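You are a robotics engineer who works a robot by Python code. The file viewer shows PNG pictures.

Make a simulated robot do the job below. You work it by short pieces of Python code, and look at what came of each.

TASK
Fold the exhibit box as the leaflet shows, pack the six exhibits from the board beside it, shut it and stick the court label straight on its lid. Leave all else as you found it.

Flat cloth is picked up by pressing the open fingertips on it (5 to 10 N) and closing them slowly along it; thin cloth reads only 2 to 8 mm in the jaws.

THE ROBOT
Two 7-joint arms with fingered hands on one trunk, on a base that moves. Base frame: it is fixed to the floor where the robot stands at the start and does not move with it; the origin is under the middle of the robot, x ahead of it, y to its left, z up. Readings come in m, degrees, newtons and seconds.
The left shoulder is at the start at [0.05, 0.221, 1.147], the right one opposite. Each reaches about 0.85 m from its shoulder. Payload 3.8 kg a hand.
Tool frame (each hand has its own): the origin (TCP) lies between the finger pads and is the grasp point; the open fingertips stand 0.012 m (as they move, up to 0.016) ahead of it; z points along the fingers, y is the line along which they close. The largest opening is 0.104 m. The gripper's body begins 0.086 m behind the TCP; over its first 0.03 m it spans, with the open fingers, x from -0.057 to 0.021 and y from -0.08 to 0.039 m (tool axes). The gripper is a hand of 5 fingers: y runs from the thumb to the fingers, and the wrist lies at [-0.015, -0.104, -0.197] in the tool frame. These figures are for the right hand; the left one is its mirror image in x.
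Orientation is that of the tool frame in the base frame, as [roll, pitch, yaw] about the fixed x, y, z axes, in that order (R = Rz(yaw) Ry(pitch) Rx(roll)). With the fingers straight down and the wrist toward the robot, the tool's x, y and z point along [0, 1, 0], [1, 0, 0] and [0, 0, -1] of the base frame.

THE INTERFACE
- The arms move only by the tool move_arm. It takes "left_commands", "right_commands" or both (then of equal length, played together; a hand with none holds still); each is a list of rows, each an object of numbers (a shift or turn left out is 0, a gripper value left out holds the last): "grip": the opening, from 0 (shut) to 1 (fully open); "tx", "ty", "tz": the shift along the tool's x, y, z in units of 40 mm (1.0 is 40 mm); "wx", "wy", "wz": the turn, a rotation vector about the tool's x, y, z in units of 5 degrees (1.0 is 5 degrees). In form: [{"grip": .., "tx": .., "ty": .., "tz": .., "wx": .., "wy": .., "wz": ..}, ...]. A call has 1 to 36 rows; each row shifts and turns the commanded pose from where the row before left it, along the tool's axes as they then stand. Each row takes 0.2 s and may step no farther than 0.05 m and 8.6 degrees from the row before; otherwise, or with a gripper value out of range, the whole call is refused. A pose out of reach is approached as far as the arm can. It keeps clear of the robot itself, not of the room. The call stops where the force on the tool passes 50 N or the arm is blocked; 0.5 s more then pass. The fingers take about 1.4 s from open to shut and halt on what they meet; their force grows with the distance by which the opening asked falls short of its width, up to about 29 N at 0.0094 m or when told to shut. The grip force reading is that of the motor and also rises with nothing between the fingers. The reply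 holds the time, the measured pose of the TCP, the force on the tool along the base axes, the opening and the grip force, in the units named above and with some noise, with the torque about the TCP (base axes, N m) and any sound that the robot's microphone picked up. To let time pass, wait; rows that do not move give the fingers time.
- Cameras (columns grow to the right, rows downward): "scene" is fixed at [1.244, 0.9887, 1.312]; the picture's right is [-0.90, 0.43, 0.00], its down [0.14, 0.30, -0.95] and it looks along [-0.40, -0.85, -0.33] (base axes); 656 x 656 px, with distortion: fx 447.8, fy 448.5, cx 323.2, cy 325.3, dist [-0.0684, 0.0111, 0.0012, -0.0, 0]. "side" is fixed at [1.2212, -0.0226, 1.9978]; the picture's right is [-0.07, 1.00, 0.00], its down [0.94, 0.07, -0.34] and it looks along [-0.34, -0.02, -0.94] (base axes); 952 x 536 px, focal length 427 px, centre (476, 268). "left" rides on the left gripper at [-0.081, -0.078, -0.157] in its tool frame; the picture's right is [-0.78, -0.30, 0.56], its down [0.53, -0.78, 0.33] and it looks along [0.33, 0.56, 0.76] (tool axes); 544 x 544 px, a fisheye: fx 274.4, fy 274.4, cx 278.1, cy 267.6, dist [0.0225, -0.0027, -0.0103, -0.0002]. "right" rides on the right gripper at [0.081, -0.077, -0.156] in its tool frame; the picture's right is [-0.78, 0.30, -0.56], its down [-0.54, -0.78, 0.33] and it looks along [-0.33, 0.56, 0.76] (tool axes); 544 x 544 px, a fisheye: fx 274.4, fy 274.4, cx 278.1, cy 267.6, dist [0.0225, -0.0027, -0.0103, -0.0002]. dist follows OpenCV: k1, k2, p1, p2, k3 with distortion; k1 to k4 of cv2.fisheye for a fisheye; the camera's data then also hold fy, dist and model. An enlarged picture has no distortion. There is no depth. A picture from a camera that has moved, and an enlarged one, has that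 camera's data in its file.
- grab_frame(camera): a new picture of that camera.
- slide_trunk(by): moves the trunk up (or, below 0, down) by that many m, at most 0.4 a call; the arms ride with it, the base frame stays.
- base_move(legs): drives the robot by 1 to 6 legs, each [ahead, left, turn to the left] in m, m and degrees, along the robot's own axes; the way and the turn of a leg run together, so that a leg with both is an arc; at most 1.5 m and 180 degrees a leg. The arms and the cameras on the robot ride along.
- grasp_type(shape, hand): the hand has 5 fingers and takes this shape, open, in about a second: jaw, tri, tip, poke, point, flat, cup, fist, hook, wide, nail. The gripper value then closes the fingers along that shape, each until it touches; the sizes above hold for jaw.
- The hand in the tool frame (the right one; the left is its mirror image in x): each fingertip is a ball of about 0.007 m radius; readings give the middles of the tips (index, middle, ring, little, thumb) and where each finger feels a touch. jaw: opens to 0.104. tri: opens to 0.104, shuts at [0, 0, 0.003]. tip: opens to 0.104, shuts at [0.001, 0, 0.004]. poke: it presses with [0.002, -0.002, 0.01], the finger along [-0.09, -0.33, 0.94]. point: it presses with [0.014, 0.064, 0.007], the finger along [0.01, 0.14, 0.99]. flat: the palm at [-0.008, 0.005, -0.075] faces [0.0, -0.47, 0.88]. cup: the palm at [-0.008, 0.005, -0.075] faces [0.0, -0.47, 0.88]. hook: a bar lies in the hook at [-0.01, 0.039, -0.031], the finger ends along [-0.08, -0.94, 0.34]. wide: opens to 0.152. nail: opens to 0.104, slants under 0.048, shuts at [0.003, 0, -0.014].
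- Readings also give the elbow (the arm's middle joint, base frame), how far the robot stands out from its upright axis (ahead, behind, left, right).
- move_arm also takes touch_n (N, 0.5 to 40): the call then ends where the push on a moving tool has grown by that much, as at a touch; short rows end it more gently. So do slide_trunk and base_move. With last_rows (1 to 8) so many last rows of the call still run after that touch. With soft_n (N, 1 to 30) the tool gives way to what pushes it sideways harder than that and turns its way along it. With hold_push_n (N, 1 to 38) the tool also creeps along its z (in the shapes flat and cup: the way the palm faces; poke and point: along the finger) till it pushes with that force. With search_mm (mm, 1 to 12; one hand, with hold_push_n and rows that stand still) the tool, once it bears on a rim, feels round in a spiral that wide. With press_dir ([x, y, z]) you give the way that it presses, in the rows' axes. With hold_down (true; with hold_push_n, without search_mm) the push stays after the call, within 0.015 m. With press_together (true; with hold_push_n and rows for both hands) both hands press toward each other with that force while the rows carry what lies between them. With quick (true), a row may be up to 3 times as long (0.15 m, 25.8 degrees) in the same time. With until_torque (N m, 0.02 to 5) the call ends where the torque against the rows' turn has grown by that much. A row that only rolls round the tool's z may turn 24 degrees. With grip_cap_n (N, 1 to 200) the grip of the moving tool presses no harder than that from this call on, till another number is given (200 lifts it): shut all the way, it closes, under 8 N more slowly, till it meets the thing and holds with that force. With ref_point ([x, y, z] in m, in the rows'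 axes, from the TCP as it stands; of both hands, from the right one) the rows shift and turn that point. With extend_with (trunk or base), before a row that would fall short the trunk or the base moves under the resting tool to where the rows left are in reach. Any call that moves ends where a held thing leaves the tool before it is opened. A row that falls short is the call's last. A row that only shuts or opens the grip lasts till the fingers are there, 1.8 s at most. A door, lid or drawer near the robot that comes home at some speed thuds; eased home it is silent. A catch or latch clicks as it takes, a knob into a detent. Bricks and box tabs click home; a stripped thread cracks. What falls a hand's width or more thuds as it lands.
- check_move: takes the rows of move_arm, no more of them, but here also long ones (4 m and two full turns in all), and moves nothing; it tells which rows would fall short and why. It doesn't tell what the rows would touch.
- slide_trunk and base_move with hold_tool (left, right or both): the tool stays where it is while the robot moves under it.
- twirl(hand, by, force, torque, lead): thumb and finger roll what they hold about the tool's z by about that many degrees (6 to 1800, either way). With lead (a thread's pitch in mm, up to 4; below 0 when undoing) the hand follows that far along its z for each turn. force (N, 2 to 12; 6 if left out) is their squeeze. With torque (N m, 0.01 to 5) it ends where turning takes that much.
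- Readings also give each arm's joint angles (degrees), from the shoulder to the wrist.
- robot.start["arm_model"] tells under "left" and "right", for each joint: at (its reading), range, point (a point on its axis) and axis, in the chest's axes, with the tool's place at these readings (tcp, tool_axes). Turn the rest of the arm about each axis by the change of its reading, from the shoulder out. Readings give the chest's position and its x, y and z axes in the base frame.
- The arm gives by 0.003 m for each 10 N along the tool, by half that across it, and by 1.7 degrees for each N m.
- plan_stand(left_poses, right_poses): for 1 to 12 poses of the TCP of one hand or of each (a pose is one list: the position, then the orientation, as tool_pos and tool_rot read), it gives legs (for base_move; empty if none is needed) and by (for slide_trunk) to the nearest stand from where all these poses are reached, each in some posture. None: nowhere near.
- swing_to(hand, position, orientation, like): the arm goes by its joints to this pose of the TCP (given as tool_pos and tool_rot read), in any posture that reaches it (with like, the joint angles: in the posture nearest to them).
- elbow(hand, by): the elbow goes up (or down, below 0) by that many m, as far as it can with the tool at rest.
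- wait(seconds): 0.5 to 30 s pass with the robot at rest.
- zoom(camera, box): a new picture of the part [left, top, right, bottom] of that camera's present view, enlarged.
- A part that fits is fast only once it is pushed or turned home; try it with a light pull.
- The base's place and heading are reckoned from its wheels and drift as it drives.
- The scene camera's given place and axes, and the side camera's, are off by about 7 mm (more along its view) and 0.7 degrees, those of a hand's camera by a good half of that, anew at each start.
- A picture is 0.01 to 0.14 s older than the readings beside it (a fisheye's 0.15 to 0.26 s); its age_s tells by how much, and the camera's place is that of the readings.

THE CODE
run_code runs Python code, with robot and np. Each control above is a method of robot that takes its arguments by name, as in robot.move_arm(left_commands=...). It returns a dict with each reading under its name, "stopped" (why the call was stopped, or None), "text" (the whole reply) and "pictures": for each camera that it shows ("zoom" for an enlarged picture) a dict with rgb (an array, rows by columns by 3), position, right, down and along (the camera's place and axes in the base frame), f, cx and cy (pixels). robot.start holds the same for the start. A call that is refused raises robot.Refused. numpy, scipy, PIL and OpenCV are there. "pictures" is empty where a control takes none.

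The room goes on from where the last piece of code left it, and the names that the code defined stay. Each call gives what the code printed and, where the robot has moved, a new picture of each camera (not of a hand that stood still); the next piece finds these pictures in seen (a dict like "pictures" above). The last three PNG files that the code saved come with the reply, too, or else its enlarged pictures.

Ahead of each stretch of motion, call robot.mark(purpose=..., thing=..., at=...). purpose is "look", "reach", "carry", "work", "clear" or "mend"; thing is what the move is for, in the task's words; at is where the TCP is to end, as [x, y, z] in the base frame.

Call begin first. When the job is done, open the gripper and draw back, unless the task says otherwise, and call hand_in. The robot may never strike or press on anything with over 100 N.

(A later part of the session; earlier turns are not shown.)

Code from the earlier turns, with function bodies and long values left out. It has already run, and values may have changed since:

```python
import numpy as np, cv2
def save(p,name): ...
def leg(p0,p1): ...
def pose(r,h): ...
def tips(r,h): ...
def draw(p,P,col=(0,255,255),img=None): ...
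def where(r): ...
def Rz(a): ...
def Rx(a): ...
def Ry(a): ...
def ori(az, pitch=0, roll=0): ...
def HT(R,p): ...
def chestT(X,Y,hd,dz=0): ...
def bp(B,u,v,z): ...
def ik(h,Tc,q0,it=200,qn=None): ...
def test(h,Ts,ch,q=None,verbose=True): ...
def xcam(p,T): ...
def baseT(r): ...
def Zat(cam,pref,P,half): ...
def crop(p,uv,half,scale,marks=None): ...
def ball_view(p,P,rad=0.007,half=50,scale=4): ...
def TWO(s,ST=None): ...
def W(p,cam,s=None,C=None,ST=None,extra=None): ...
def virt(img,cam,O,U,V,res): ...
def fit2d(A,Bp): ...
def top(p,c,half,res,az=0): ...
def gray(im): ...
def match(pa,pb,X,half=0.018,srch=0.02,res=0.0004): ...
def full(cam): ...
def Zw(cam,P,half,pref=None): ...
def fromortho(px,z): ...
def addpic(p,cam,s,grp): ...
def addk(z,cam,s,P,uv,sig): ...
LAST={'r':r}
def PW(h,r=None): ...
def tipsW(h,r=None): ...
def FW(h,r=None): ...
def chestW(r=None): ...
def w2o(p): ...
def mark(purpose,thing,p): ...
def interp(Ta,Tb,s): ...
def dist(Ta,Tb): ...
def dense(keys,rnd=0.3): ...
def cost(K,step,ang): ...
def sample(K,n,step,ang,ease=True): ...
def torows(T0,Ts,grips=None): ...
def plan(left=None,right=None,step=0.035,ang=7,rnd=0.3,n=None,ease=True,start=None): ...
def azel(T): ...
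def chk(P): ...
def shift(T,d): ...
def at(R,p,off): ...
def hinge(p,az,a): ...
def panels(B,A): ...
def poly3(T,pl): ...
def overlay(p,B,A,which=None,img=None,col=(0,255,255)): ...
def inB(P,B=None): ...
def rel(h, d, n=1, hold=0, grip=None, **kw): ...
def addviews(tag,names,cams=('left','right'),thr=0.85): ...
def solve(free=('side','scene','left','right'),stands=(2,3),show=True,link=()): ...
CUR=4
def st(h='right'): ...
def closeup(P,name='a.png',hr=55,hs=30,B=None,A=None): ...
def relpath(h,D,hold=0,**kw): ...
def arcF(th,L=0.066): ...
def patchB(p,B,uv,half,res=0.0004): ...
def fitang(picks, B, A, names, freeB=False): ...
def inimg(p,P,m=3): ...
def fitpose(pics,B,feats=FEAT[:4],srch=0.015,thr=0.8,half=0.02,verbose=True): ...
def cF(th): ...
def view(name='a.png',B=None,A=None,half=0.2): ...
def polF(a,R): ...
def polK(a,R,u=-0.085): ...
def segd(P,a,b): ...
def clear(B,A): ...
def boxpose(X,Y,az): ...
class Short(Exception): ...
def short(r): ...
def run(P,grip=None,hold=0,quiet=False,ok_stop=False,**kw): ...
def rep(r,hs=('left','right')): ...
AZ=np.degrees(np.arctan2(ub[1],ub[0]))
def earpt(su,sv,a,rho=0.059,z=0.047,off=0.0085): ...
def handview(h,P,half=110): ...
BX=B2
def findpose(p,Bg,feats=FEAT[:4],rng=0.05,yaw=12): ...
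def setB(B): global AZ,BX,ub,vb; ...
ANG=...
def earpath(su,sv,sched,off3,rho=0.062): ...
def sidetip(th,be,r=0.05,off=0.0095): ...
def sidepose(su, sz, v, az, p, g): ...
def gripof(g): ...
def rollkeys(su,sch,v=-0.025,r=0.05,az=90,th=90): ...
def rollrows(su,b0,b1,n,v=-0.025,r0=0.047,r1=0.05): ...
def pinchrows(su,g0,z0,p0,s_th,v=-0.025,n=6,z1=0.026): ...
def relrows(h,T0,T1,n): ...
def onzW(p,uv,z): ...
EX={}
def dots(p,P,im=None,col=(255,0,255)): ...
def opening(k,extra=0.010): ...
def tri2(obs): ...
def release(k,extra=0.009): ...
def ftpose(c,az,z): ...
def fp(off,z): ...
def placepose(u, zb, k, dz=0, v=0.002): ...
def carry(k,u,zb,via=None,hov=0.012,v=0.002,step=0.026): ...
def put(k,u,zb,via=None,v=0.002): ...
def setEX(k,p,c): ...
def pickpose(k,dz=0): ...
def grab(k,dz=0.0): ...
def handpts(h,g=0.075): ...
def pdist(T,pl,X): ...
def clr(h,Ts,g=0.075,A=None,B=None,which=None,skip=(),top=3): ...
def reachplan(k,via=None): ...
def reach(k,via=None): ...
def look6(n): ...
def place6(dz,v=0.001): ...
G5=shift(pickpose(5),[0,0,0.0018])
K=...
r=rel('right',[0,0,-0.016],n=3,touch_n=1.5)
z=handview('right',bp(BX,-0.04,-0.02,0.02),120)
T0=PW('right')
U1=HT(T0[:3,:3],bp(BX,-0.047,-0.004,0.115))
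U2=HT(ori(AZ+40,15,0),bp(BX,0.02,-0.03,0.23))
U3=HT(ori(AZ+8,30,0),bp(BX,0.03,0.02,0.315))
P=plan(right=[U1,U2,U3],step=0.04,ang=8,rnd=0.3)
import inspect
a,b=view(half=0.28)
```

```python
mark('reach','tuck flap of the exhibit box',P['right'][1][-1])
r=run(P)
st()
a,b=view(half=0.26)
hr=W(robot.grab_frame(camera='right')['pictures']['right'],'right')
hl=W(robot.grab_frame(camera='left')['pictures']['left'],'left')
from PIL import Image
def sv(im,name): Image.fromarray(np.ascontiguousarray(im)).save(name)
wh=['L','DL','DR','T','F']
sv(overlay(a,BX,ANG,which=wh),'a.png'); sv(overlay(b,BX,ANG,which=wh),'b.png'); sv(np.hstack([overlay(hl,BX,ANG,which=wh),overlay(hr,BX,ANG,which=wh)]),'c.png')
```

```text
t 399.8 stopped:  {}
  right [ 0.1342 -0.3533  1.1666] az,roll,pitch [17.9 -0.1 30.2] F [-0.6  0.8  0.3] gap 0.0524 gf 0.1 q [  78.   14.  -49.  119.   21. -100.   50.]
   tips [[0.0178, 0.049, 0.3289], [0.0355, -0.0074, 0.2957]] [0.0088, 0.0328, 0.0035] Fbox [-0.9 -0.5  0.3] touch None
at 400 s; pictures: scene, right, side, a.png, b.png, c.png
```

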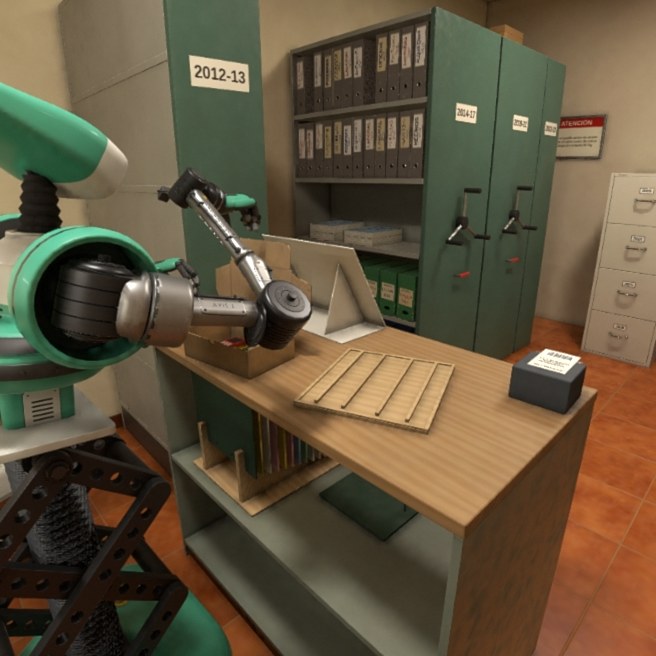

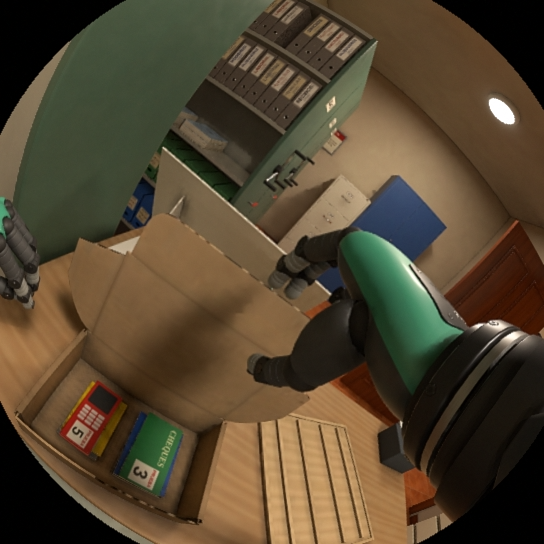

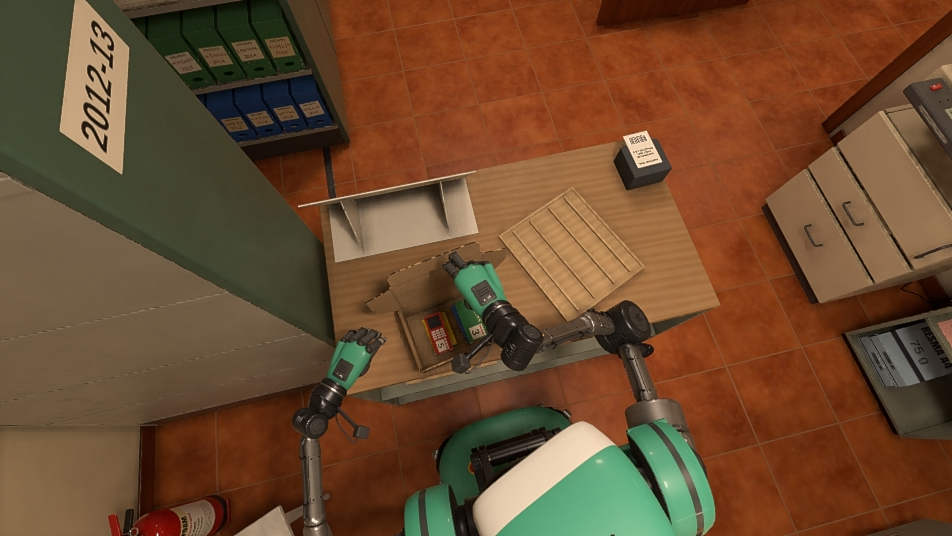

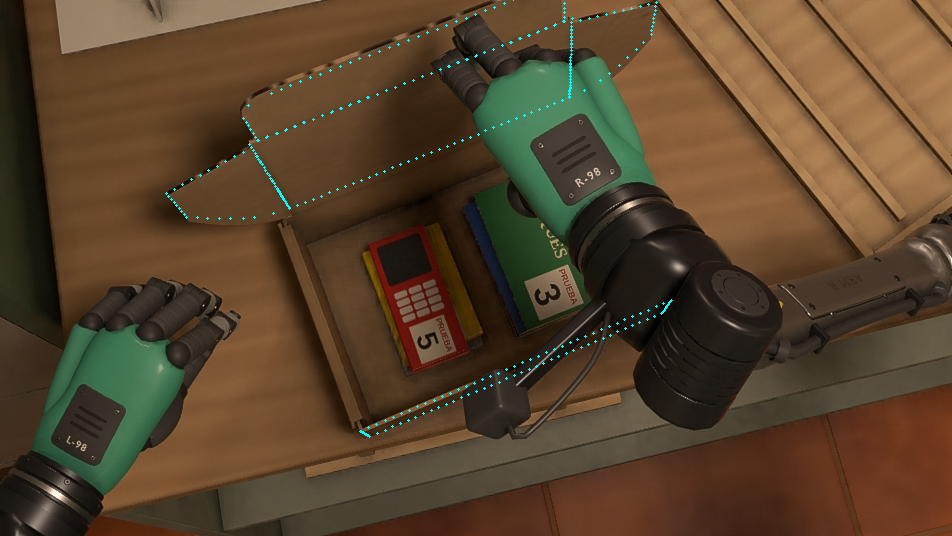

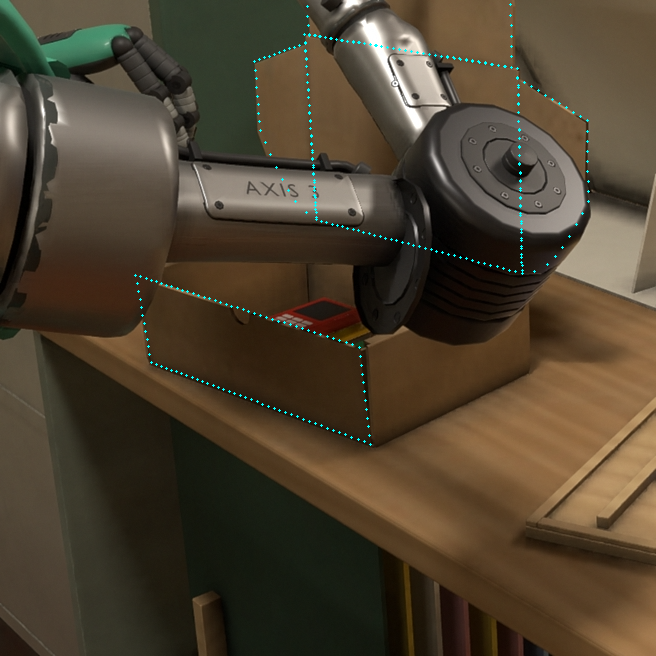

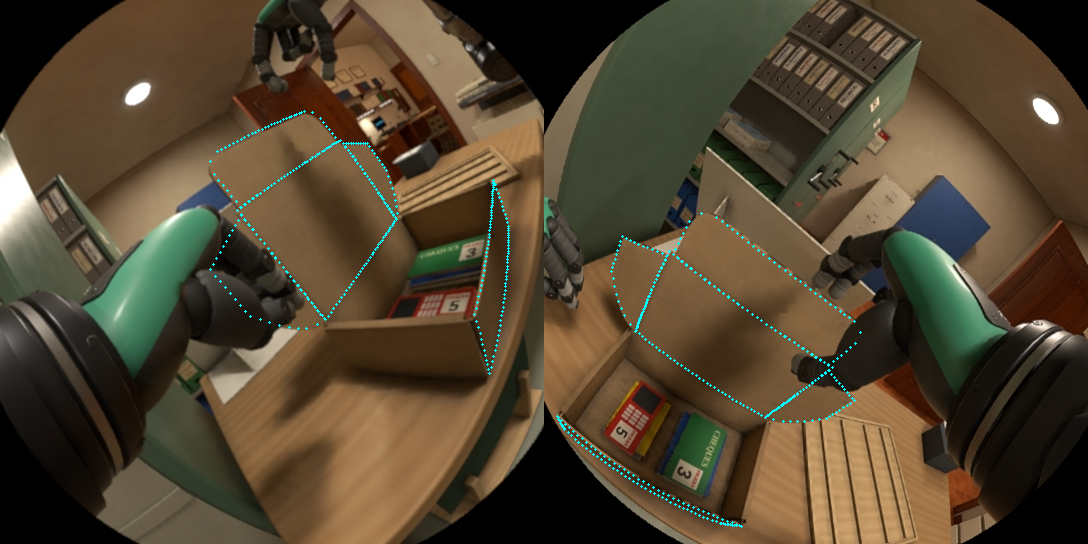

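```python
def lidA(delta,T=None,D=None,A=None):
    A=dict(ANG if A is None else A); A['L']=delta+90-A['K']
    if T is not None: A['T']=T
    if D is not None: A['DL']=A['DR']=D
    return A
def tuckp(delta,th,r,u,n=0):
    Tt=panels(BX,lidA(delta,T=th))['T'][0]
    return (Tt@[r,0,n,1])[:3]+u*BX[:3,0]
d0=ANG['K']+ANG['L']-90; print('delta0',d0, inB(tuckp(d0,0,0,0)), inB(tuckp(d0,0,0.067,0)))
UP=0.02; RP=0.042
def tuckpose(delta,th,pitch,r=RP): return at(ori(AZ,pitch),tuckp(delta,th,r,UP)+[0,0,0.0],[0,0,0.003])
G0=tuckpose(d0,0,32)
G0pre=shift(G0,-0.038*G0[:3,2])
Pa=plan(right=[G0pre,G0],step=0.022)
clr('right',Pa['right'][1],g=0.066,top=4); chk(Pa)
ths=np.linspace(0,103,14)[1:]
des=np.interp(ths,[0,30,103],[d0,d0-0.5,-4]); pis=np.interp(ths,[0,103],[32,84])
Tb=[tuckpose(d,t,p) for d,t,p in zip(des,ths,pis)]
clr('right',Tb,g=0.017,A=[lidA(d,T=t) for d,t in zip(des,ths)],skip=('itip','mtip','ttip','rtip','ltip'),top=5)
test('right',[G0pre,G0]+Tb[2::3]+[Tb[-1]],chestW(),np.array(LAST['r']['right_joint angles']))
print(np.round(inB(np.array([T[:3,3] for T in [G0]+Tb])),4))
chk({'right':(PW('right'),Pa['right'][1]+Tb)})
```

```text
delta0 -0.8530727300459944 [[-2.25680133e-17  9.04783196e-02  2.29031133e-01]] [[-4.74784147e-17  9.14758409e-02  2.96023707e-01]]
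right clear: [(('itip', 'T'), 0.009, 3), (('mtip', 'T'), 0.009, 3), (('rtip', 'T'), 0.009, 3), (('ltip', 'T'), 0.01, 5)]
right: every row is in reach
right fingertips at the last pose, as now bent (base frame): [[0.826, -0.141, 1.14], [0.819, -0.124, 1.14], [0.872, -0.084, 1.168], [0.872, -0.071, 1.174], [0.875, -0.11, 1.105]]
right clear: [(('ipip', 'T'), 0.011, 0), (('rpip', 'T'), 0.015, 0), (('tmid', 'T'), 0.016, 12), (('mpip', 'T'), 0.017, 0), (('wrist', 'F'), 0.043, 12)]
r err 0.0000 [ 81.  10. -55. 109.  13. -98.  56.] marg 17 el [-0.02 -0.65  1.08] wr [-0.01 -0.38  1.27]
r err 0.0000 [ 74.   8. -54. 106.   7. -93.  53.] marg 22 el [-0.03 -0.65  1.05] wr [ 0.01 -0.38  1.24]
r err 0.0000 [ 60.   7. -52. 115. -14. -87.  48.] marg 28 el [-0.06 -0.64  0.99] wr [-0.02 -0.38  1.19]
r err 0.0000 [ 48.   8. -54. 120. -32. -75.  50.] marg 24 el [-0.1  -0.65  0.94] wr [-0.04 -0.39  1.13]
r err 0.0000 [ 40.  11. -57. 119. -52. -63.  60.] marg 25 el [-0.13 -0.66  0.91] wr [-0.05 -0.39  1.07]
r err 0.0000 [ 35.  13. -58. 113. -75. -55.  78.] marg 31 el [-0.16 -0.68  0.9 ] wr [-0.04 -0.39  1.01]
r err 0.0000 [ 34.  13. -59. 110. -83. -55.  85.] marg 34 el [-0.16 -0.68  0.9 ] wr [-0.04 -0.39  0.99]
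[[0.02   0.0895 0.2736]
 [0.02   0.084  0.2731]
 [0.02   0.0786 0.2719]
 [0.02   0.0734 0.27  ]
 [0.02   0.0686 0.2673]
 [0.02   0.0646 0.264 ]
 [0.02   0.0611 0.26  ]
 [0.02   0.0581 0.2556]
 [0.02   0.0558 0.2507]
 [0.02   0.054  0.2454]
 [0.02   0.0531 0.2398]
 [0.02   0.0528 0.2341]
 [0.02   0.0533 0.2282]
 [0.02   0.0545 0.2224]]
right: every row is in reach
right fingertips at the last pose, as now bent (base frame): [[0.879, -0.118, 1.107], [0.872, -0.102, 1.107], [0.924, -0.063, 1.073], [0.925, -0.049, 1.073], [0.883, -0.107, 1.04]]
at 400 s; pictures: scene, side
```

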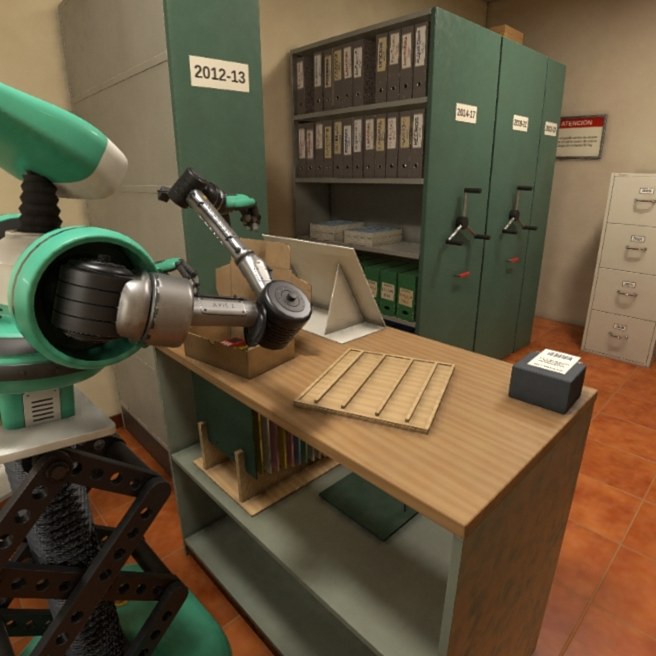

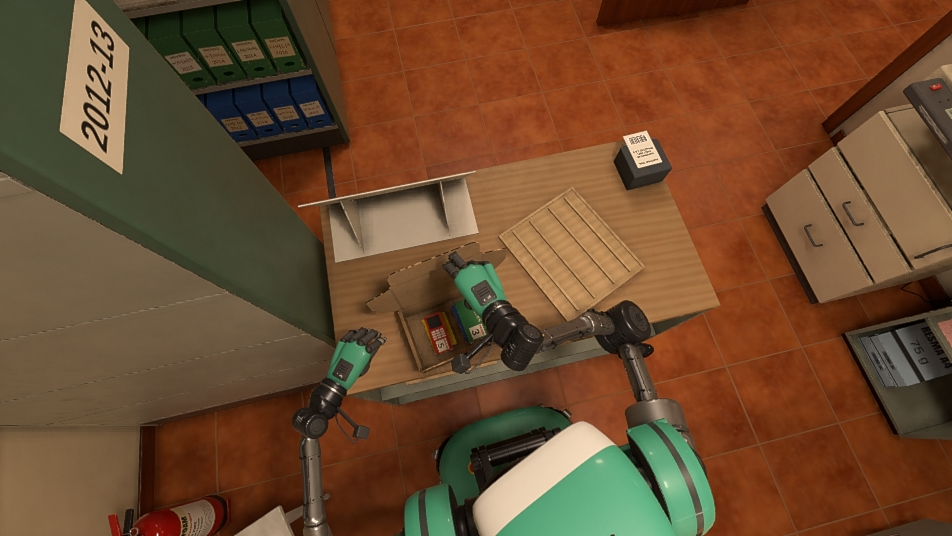

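```python
mark('reach','tuck flap of the exhibit box',G0)
r=run(Pa); st()
r=robot.move_arm(right_commands=[dict(grip=0.0)],grip_cap_n=18); LAST['r']=r; rep(r,['right']); st()
print(np.round(r['right_fingertips'],4))
hl=W(robot.grab_frame(camera='left')['pictures']['left'],'left')
hz=W(Zat('left',hl,np.atleast_2d(tuckp(d0,0,0.02,0)),110),'left')
hr=handview('right',tuckp(d0,0,0.02,UP),110)
sv(np.hstack([overlay(hz,BX,ANG,which=wh),overlay(hr,BX,ANG,which=wh)]),'c.png')
```

```text
t 401.5 stopped:  {}
  right [ 0.2003 -0.3311  1.1243] az,roll,pitch [ 9.3 -0.1 31.6] F [0.5 0.1 0.5] gap 0.0525 gf 0.0 q [ 80.  12. -59. 106.  12. -93.  58.]
   tips [[0.0112, 0.1192, 0.2873], [0.0203, 0.0615, 0.2527]] [0.0088, 0.0328, 0.0035] Fbox [0.  0.5 0.5] touch None
t 404.5 stopped:  {'left_mean force': [0.13, -0.01, -0.11], 'right_mean force': [0.25, 0.03, 0.06], 'right_touch': [[0.009, 0.0013, 0.0003], [-0.0087, 0.0025, 0.0016], None, None, [-0.0004, -0.0045, 0.0047]]}
  right [ 0.2012 -0.3309  1.1249] az,roll,pitch [ 9.2 -0.  31.4] F [-1.6  0.6  0.7] gap 0.0006 gf 18.2 q [ 80.  12. -59. 106.  13. -93.  58.]
   tips [[0.0113, 0.0966, 0.2735], [0.02, 0.085, 0.267]] [0.0087, 0.0052, 0.0034] Fbox [-0.9 -1.5  0.7] touch [[0.009, 0.0013, 0.0003], [-0.0087, 0.0025, 0.0016], None, None, [-0.0004, -0.0045, 0.0047]]
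[[ 0.0087  0.0052  0.0034]
 [-0.0081  0.0061  0.003 ]
 [-0.0254 -0.0072 -0.0633]
 [-0.0359 -0.0077 -0.0681]
 [-0.0001 -0.0081  0.0029]]
at 405 s; pictures: scene, right, side, c.png
```

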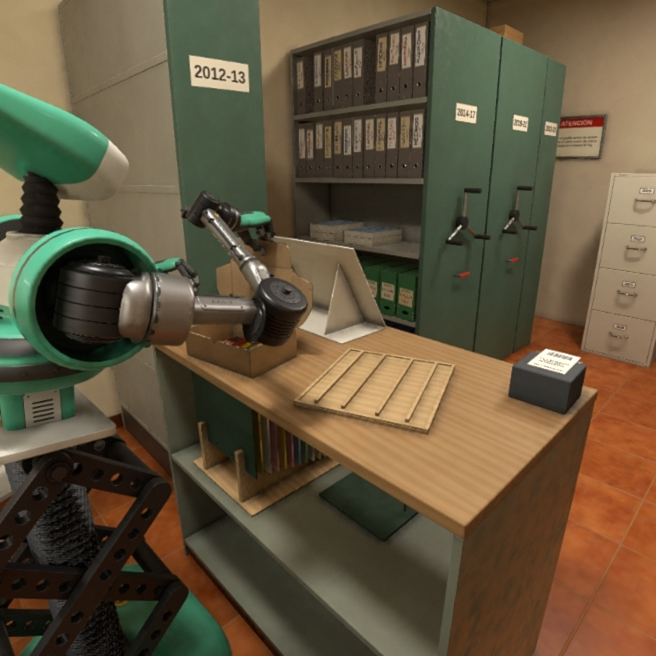

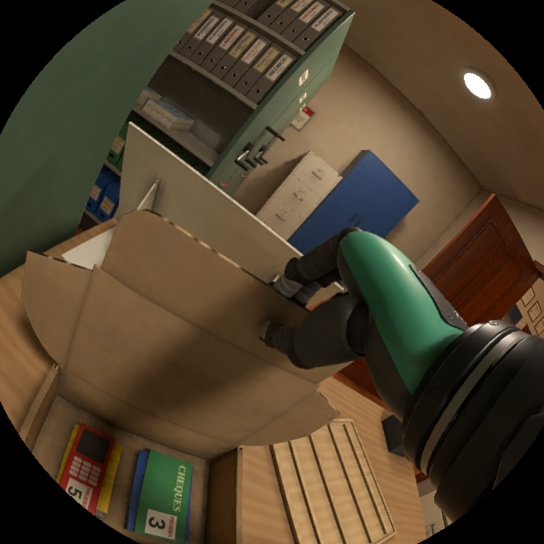

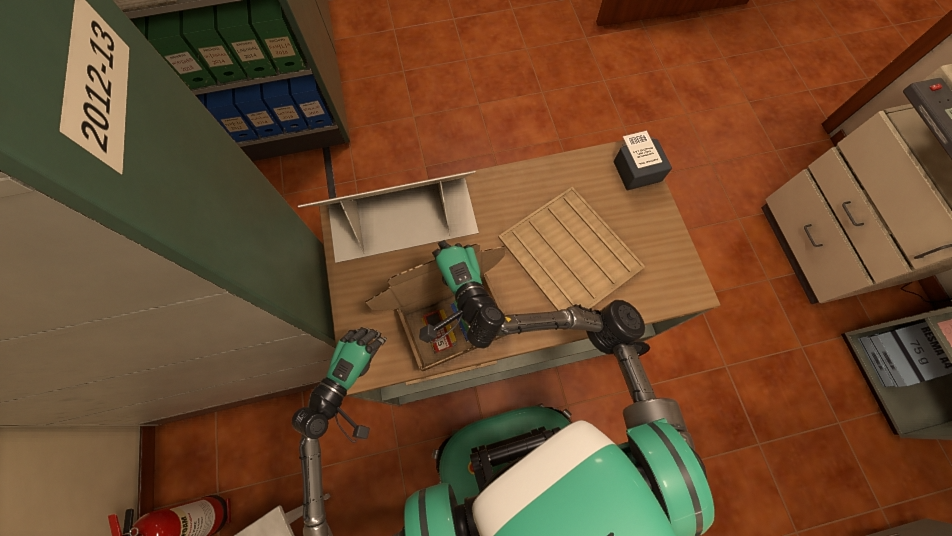

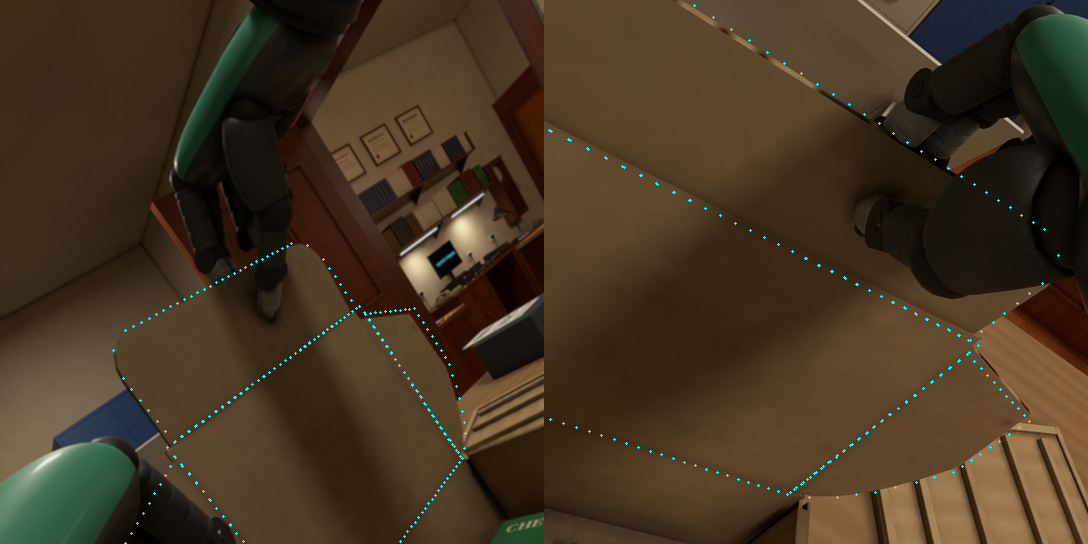

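```python
mark('work','tuck flap of the exhibit box',Tb[-1])
r=run({'right':(PW('right'),Tb[:9])},hold=2); st()
def lidviews(A,name='c.png',pt=None,half=120,which=None):
    which=which or wh
    pt=tuckp(A['K']+A['L']-90,A['T'],0.0,0) if pt is None else pt
    hz=handview('left',pt,half); hr=handview('right',pt,half)
    sv(np.hstack([overlay(hz,BX,A,which=which),overlay(hr,BX,A,which=which)]),name); return hz,hr
hz,hr=lidviews(lidA(des[8],T=ths[8]))
print(ths[8],des[8])
```

```text
t 406.9 stopped:  {'left_mean force': [-0.24, -0.26, 0.03], 'right_mean force': [0.74, 3.77, 10.08], 'right_touch': [[0.0095, 0.0041, 0.0018], [-0.0052, 0.0041, 0.0017], None, None, [0.0004, 0.0003, 0.0035]]}
  right [ 0.1611 -0.3385  1.1041] az,roll,pitch [ 9.7  0.6 69.2] F [-2.2 -3.4  9. ] gap 0.0009 gf 18.4 q [ 71.  22. -81. 120. -38. -84.  81.]
   tips [[0.0114, 0.0563, 0.2588], [0.0213, 0.049, 0.2484]] [0.0094, 0.0079, 0.0043] Fbox [ 3.  -2.7  9. ] touch [[0.0095, 0.0041, 0.0018], [-0.0052, 0.0041, 0.0017], None, None, [0.0004, 0.0003, 0.0035]]
71.3076923076923 -2.850859815362434
at 407 s; pictures: scene, right, side, c.png
```

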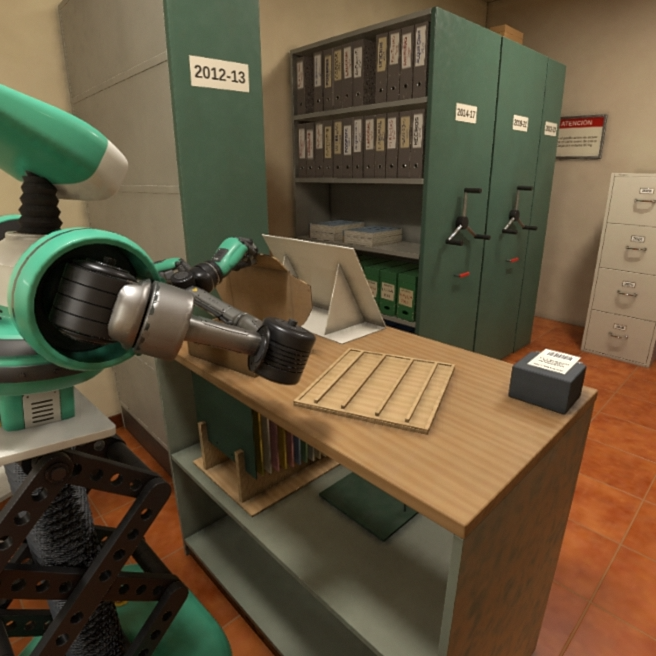

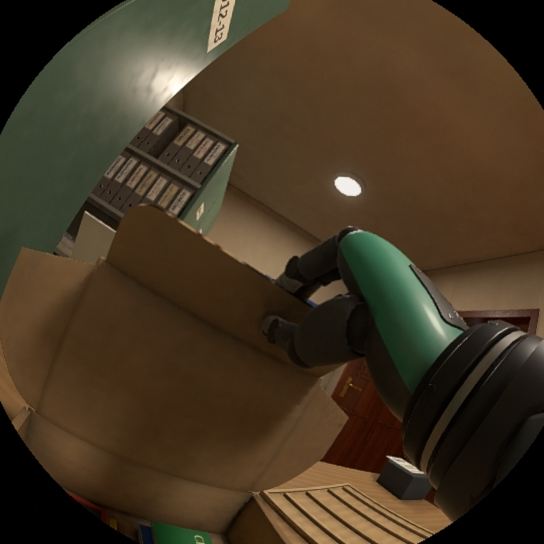

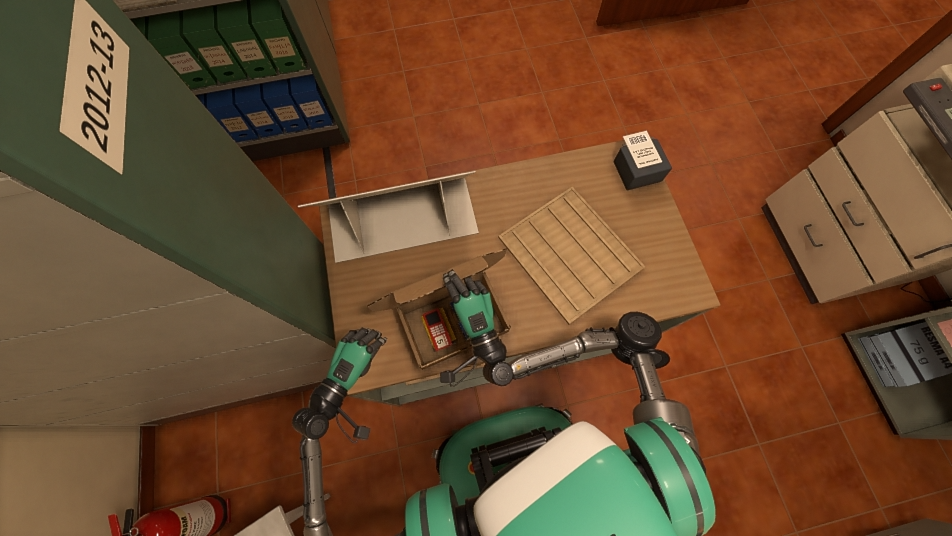

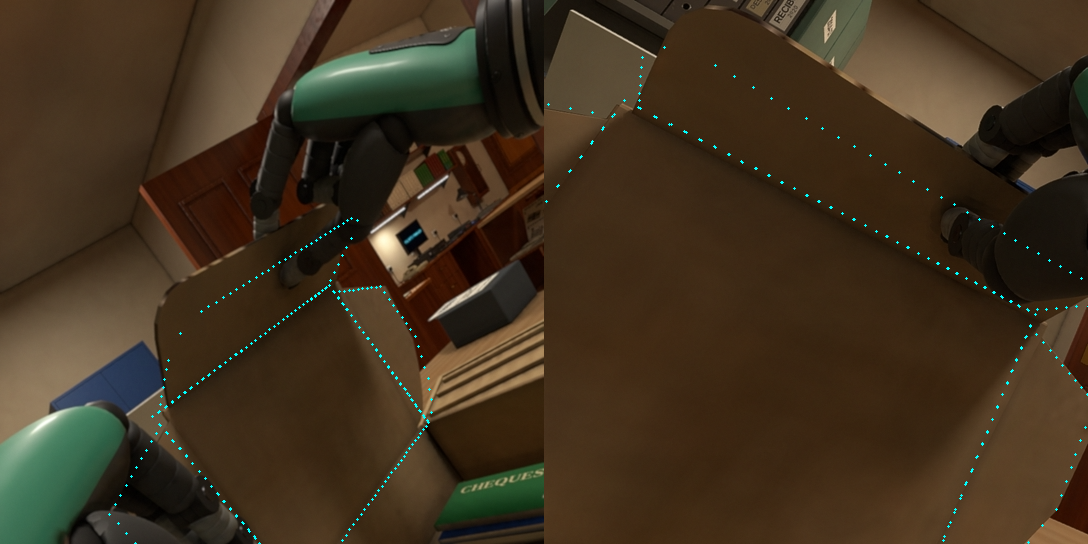

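```python
a,b=view(half=0.26)
A1=lidA(4,T=45)
sv(overlay(a,BX,A1,which=wh+['K']),'a.png'); sv(overlay(b,BX,A1,which=wh+['K']),'b.png')
hz,hr=lidviews(A1)
```

```text
at 407 s; pictures: a.png, b.png, c.png
```

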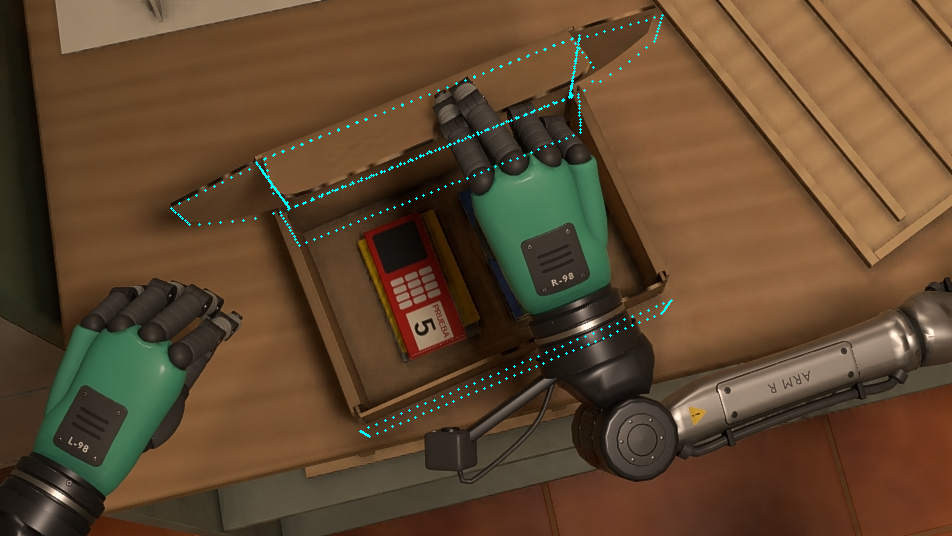

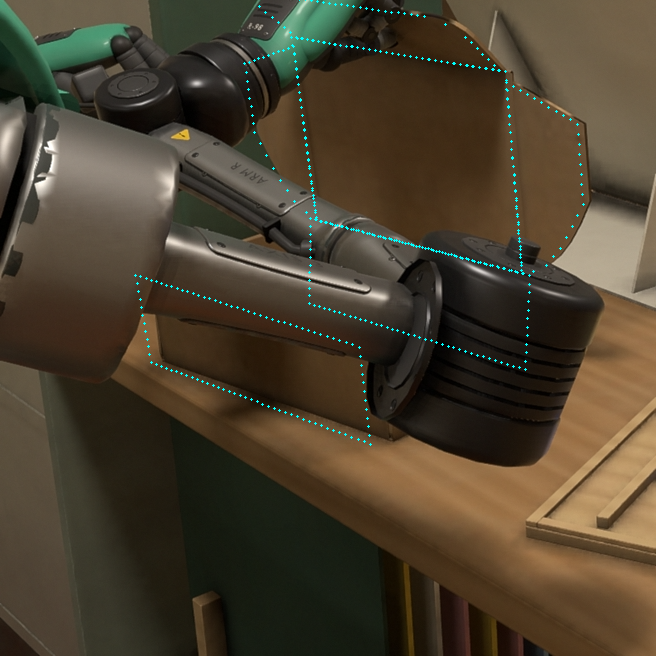

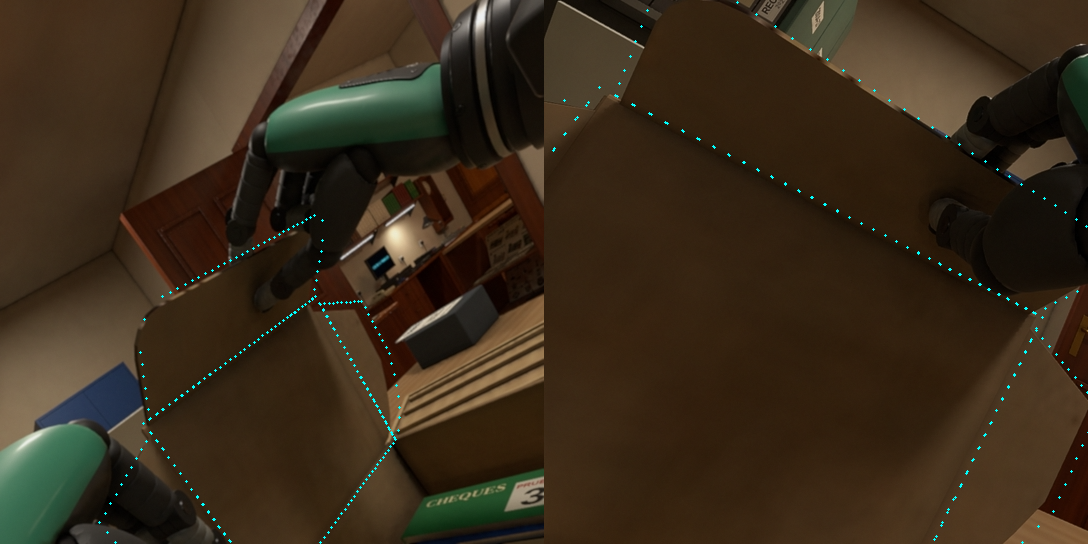

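```python
print(o2w(LAST['r']['right_elbow']) if 'o2w' in globals() else LAST['r']['right_elbow'])
sv(a['rgb'],'a.png'); sv(b['rgb'],'b.png')
hl=W(robot.grab_frame(camera='left')['pictures']['left'],'left')
hz2=W(Zat('left',hl,np.atleast_2d(bp(BX,-0.08,0,0.06)),130),'left')
sv(np.hstack([overlay(hz2,BX,A1,which=['F','K','SR','B']),hz2['rgb']]),'c.png')
print({k:v for k,v in LAST['r'].items() if 'torque' in k})
```

```text
[0.9996, 0.3121, 1.0264]
{'left_ft_torque': [0.01, 0.0, 0.01], 'right_ft_torque': [-0.04, 0.0, 0.0]}
at 407 s; pictures: a.png, b.png, c.png
```

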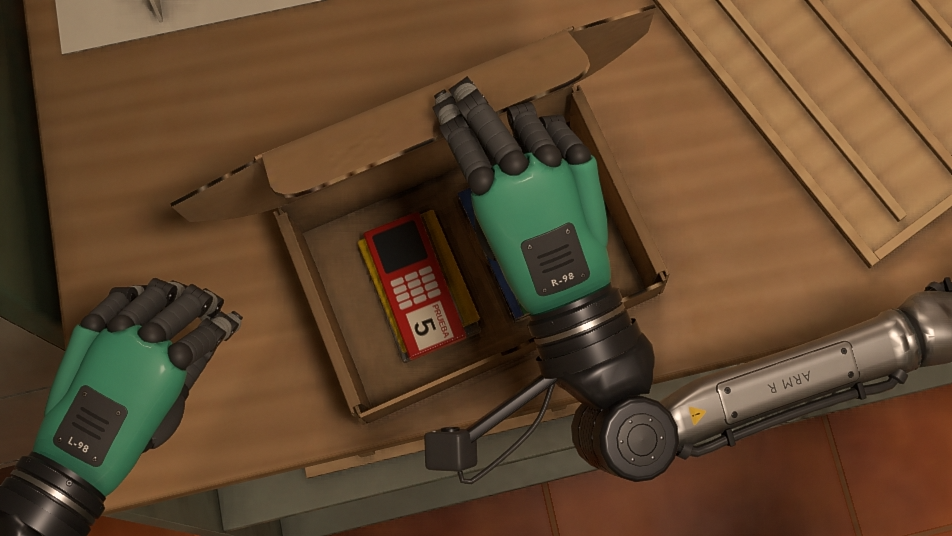

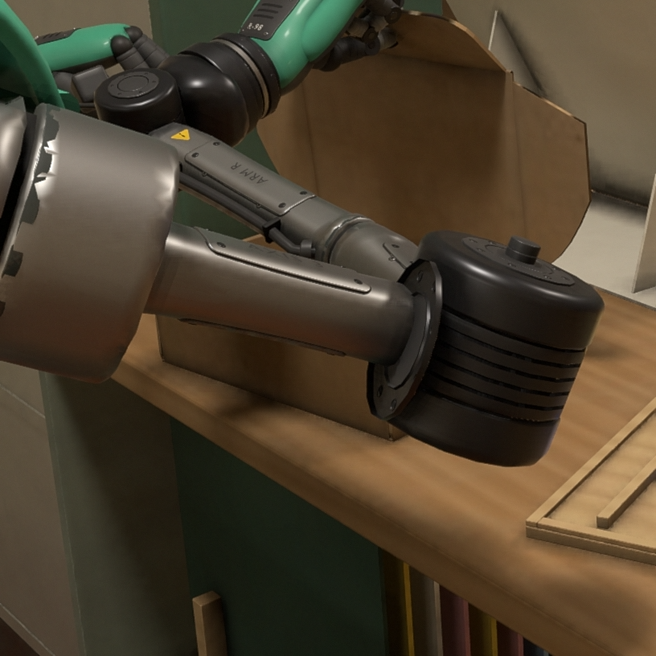

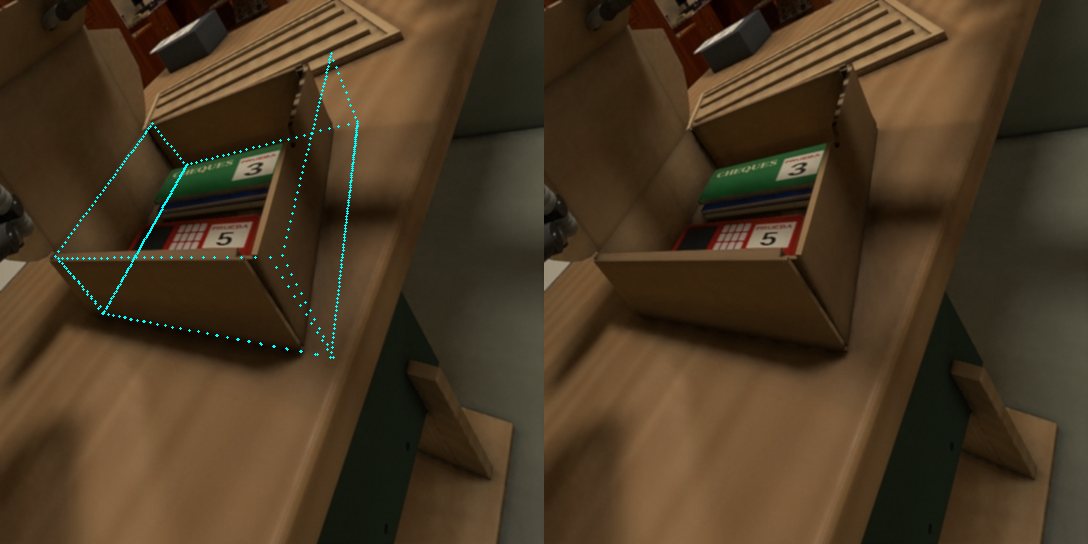

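```python
picks=[(a,'F',(0.0728,-0.121),(361,419)),(a,'F',(0.0728,0.121),(666,284)),(a,'DR',(0.064,-0.126),(170,206)),(a,'DL',(0.064,0.126),(655,6)),
(a,'L',(0.1555,0.1135),(253,158)),(a,'L',(0.1555,-0.1135),(577,28)),(a,'T',(0.067,0.086),(295,195)),(a,'T',(0.067,-0.086),(573,80)),
(b,'B',(0.124,-0.082,-0.002),(393,440)),(b,'B',(-0.124,-0.082,-0.002),(162,358)),(b,'DL',(0.064,0.126),(585,122)),(b,'L',(0.1555,-0.1135),(512,71)),
(hz2,'B',(-0.124,-0.082,-0.002),(303,350)),(hz2,'F',(0.0728,-0.121),(256,257)),(hz2,'F',(0.0728,0.121),(307,65)),(hz2,'K',(0.074,0.121),(54,257))]
A2,B2=fitang(picks,BX,A1,['K','L','T','F'],freeB=True)
print('delta',A2['K']+A2['L']-90)
setB(B2); ANG.update(A2); print(BX[:3,3],AZ)
sv(overlay(a,BX,ANG,which=wh+['K']),'a.png')
hz,hr=lidviews(ANG)
Tt=panels(BX,ANG)['T'][0]; print('tips in tuck frame',np.round((tipsW('right')[[0,1,4]]-Tt[:3,3])@Tt[:3,:3],4))
print('elbow W',np.round((TWO(CUR)@np.r_[LAST['r']['right_elbow'],1])[:3],3))
```

```text
{'K': 94.6, 'L': -1.4, 'T': 43.1, 'F': 82.7} res mm [2.8 1.8 1.3 1.  0.6 2.3 8.5 4.3 0.4 1.2 1.8 2.  0.8 2.4 3.3 0.6] [-0.09 16.52  1.03]
delta 3.1836803945523258
[ 0.12511488 -0.3233655   0.85120831] 10.54506418319899
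tips in tuck frame [[ 0.0393 -0.0122 -0.0037]
 [ 0.0399 -0.0266 -0.003 ]
 [ 0.0375 -0.022   0.0091]]
elbow W [-0.047 -0.717  1.026]
at 407 s; pictures: a.png, c.png
```

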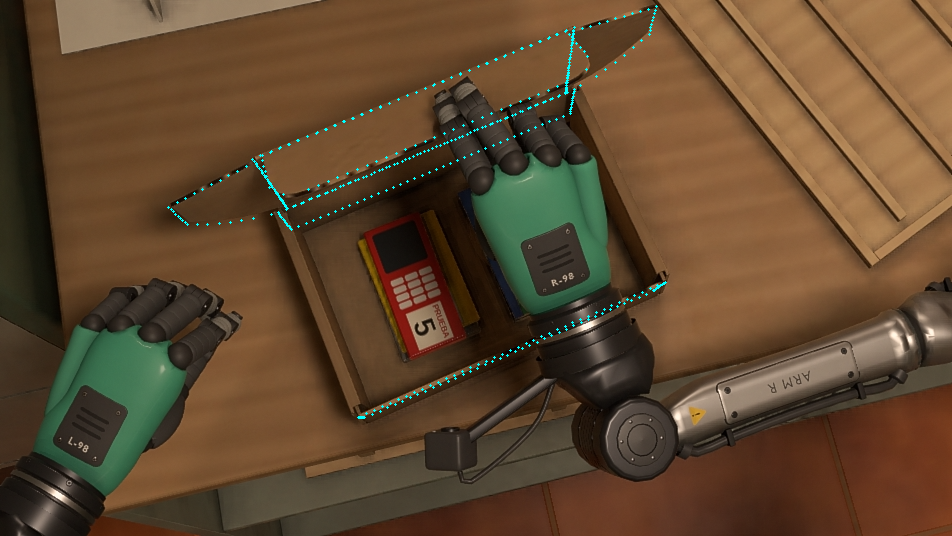

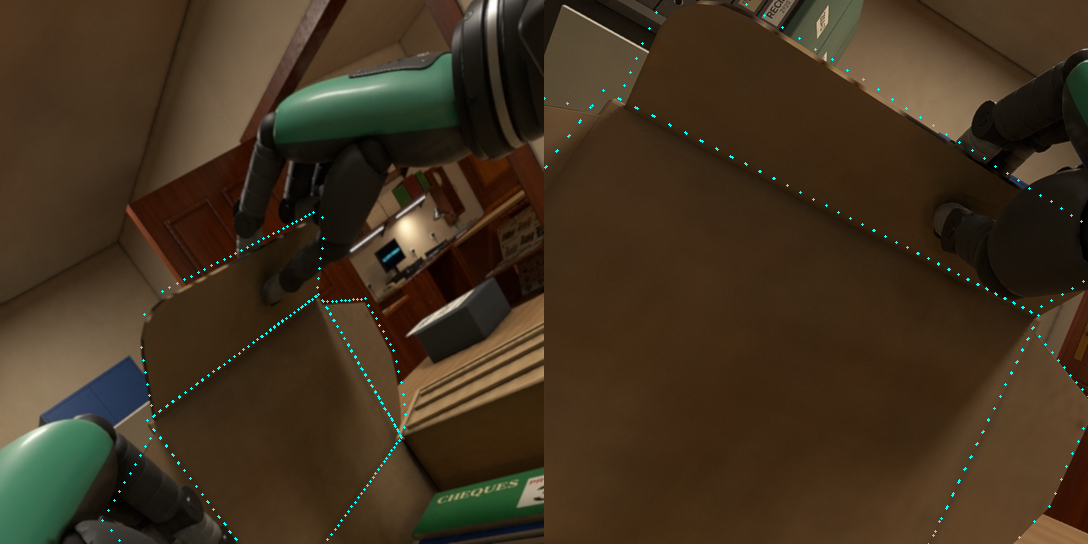

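```python
tp=tipsW('right'); pin=(tp[[0,1]].mean(0)+tp[4])/2; print(inB(pin))
UP=inB(PW('right')[:3,3])[0][0]+0.0015; RP=0.039
def pinchpt(delta,th,K):
    A=dict(ANG); A['K']=K; A['L']=delta+90-K; A['T']=th
    return (panels(BX,A)['T'][0]@[RP,0,0,1])[:3]+UP*BX[:3,0]
seq=[(-1.5,50,93,71,.005),(-5,57,91.5,73,.005),(-7,66,90.5,76,.0045),(-7.5,76,90,78.5,.004),(-7.5,86,90,81,.004),(-7.5,95,90,83,.0035),(-7.5,101,90,84,.0035)]
Tc=[at(ori(AZ,p),pinchpt(d,t,K)-[0,0,c],[0,-0.001,0.003]) for d,t,K,p,c in seq]
print(np.round(inB(np.array([PW('right')[:3,3]]+[T[:3,3] for T in Tc])),4))
mark('work','tuck flap of the exhibit box',Tc[-1])
r=run({'right':(PW('right'),Tc)},hold=2); st()
A3=dict(ANG); A3.update(K=90,L=-7.5,T=101)
hz,hr=lidviews(A3); a,b=view(half=0.26)
sv(overlay(a,BX,A3,which=wh+['K']),'a.png'); sv(overlay(b,BX,A3,which=wh+['K']),'b.png')
```

```text
[[0.02072134 0.03561623 0.25359258]]
[[0.0215 0.0326 0.2529]
 [0.023  0.0485 0.2521]
 [0.023  0.0583 0.2497]
 [0.023  0.0622 0.2456]
 [0.023  0.0613 0.24  ]
 [0.023  0.0593 0.2334]
 [0.023  0.0585 0.2277]
 [0.023  0.0585 0.2236]]
t 408.8 stopped:  {'left_mean force': [-0.01, -0.06, 0.12], 'right_mean force': [0.98, 0.07, 8.32], 'right_touch': [[0.0084, 0.0031, 0.0046], [-0.0047, 0.0033, 0.0062], None, None, [0.0011, -0.001, 0.0014]]}
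  right [ 0.1877 -0.3333  1.0741] az,roll,pitch [10.9 -0.3 84. ] F [-1.1 -0.4  8.8] gap 0.0007 gf 17.8 q [ 68.  22. -88. 107. -61. -79.  98.]
   tips [[0.0118, 0.0645, 0.2295], [0.0201, 0.0617, 0.2166]] [0.0094, 0.0071, 0.0041] Fbox [ 0.2 -1.2  8.8] touch [[0.0084, 0.0031, 0.0046], [-0.0047, 0.0033, 0.0062], None, None, [0.0011, -0.001, 0.0014]]
at 409 s; pictures: scene, right, side, c.png, a.png, b.png
```

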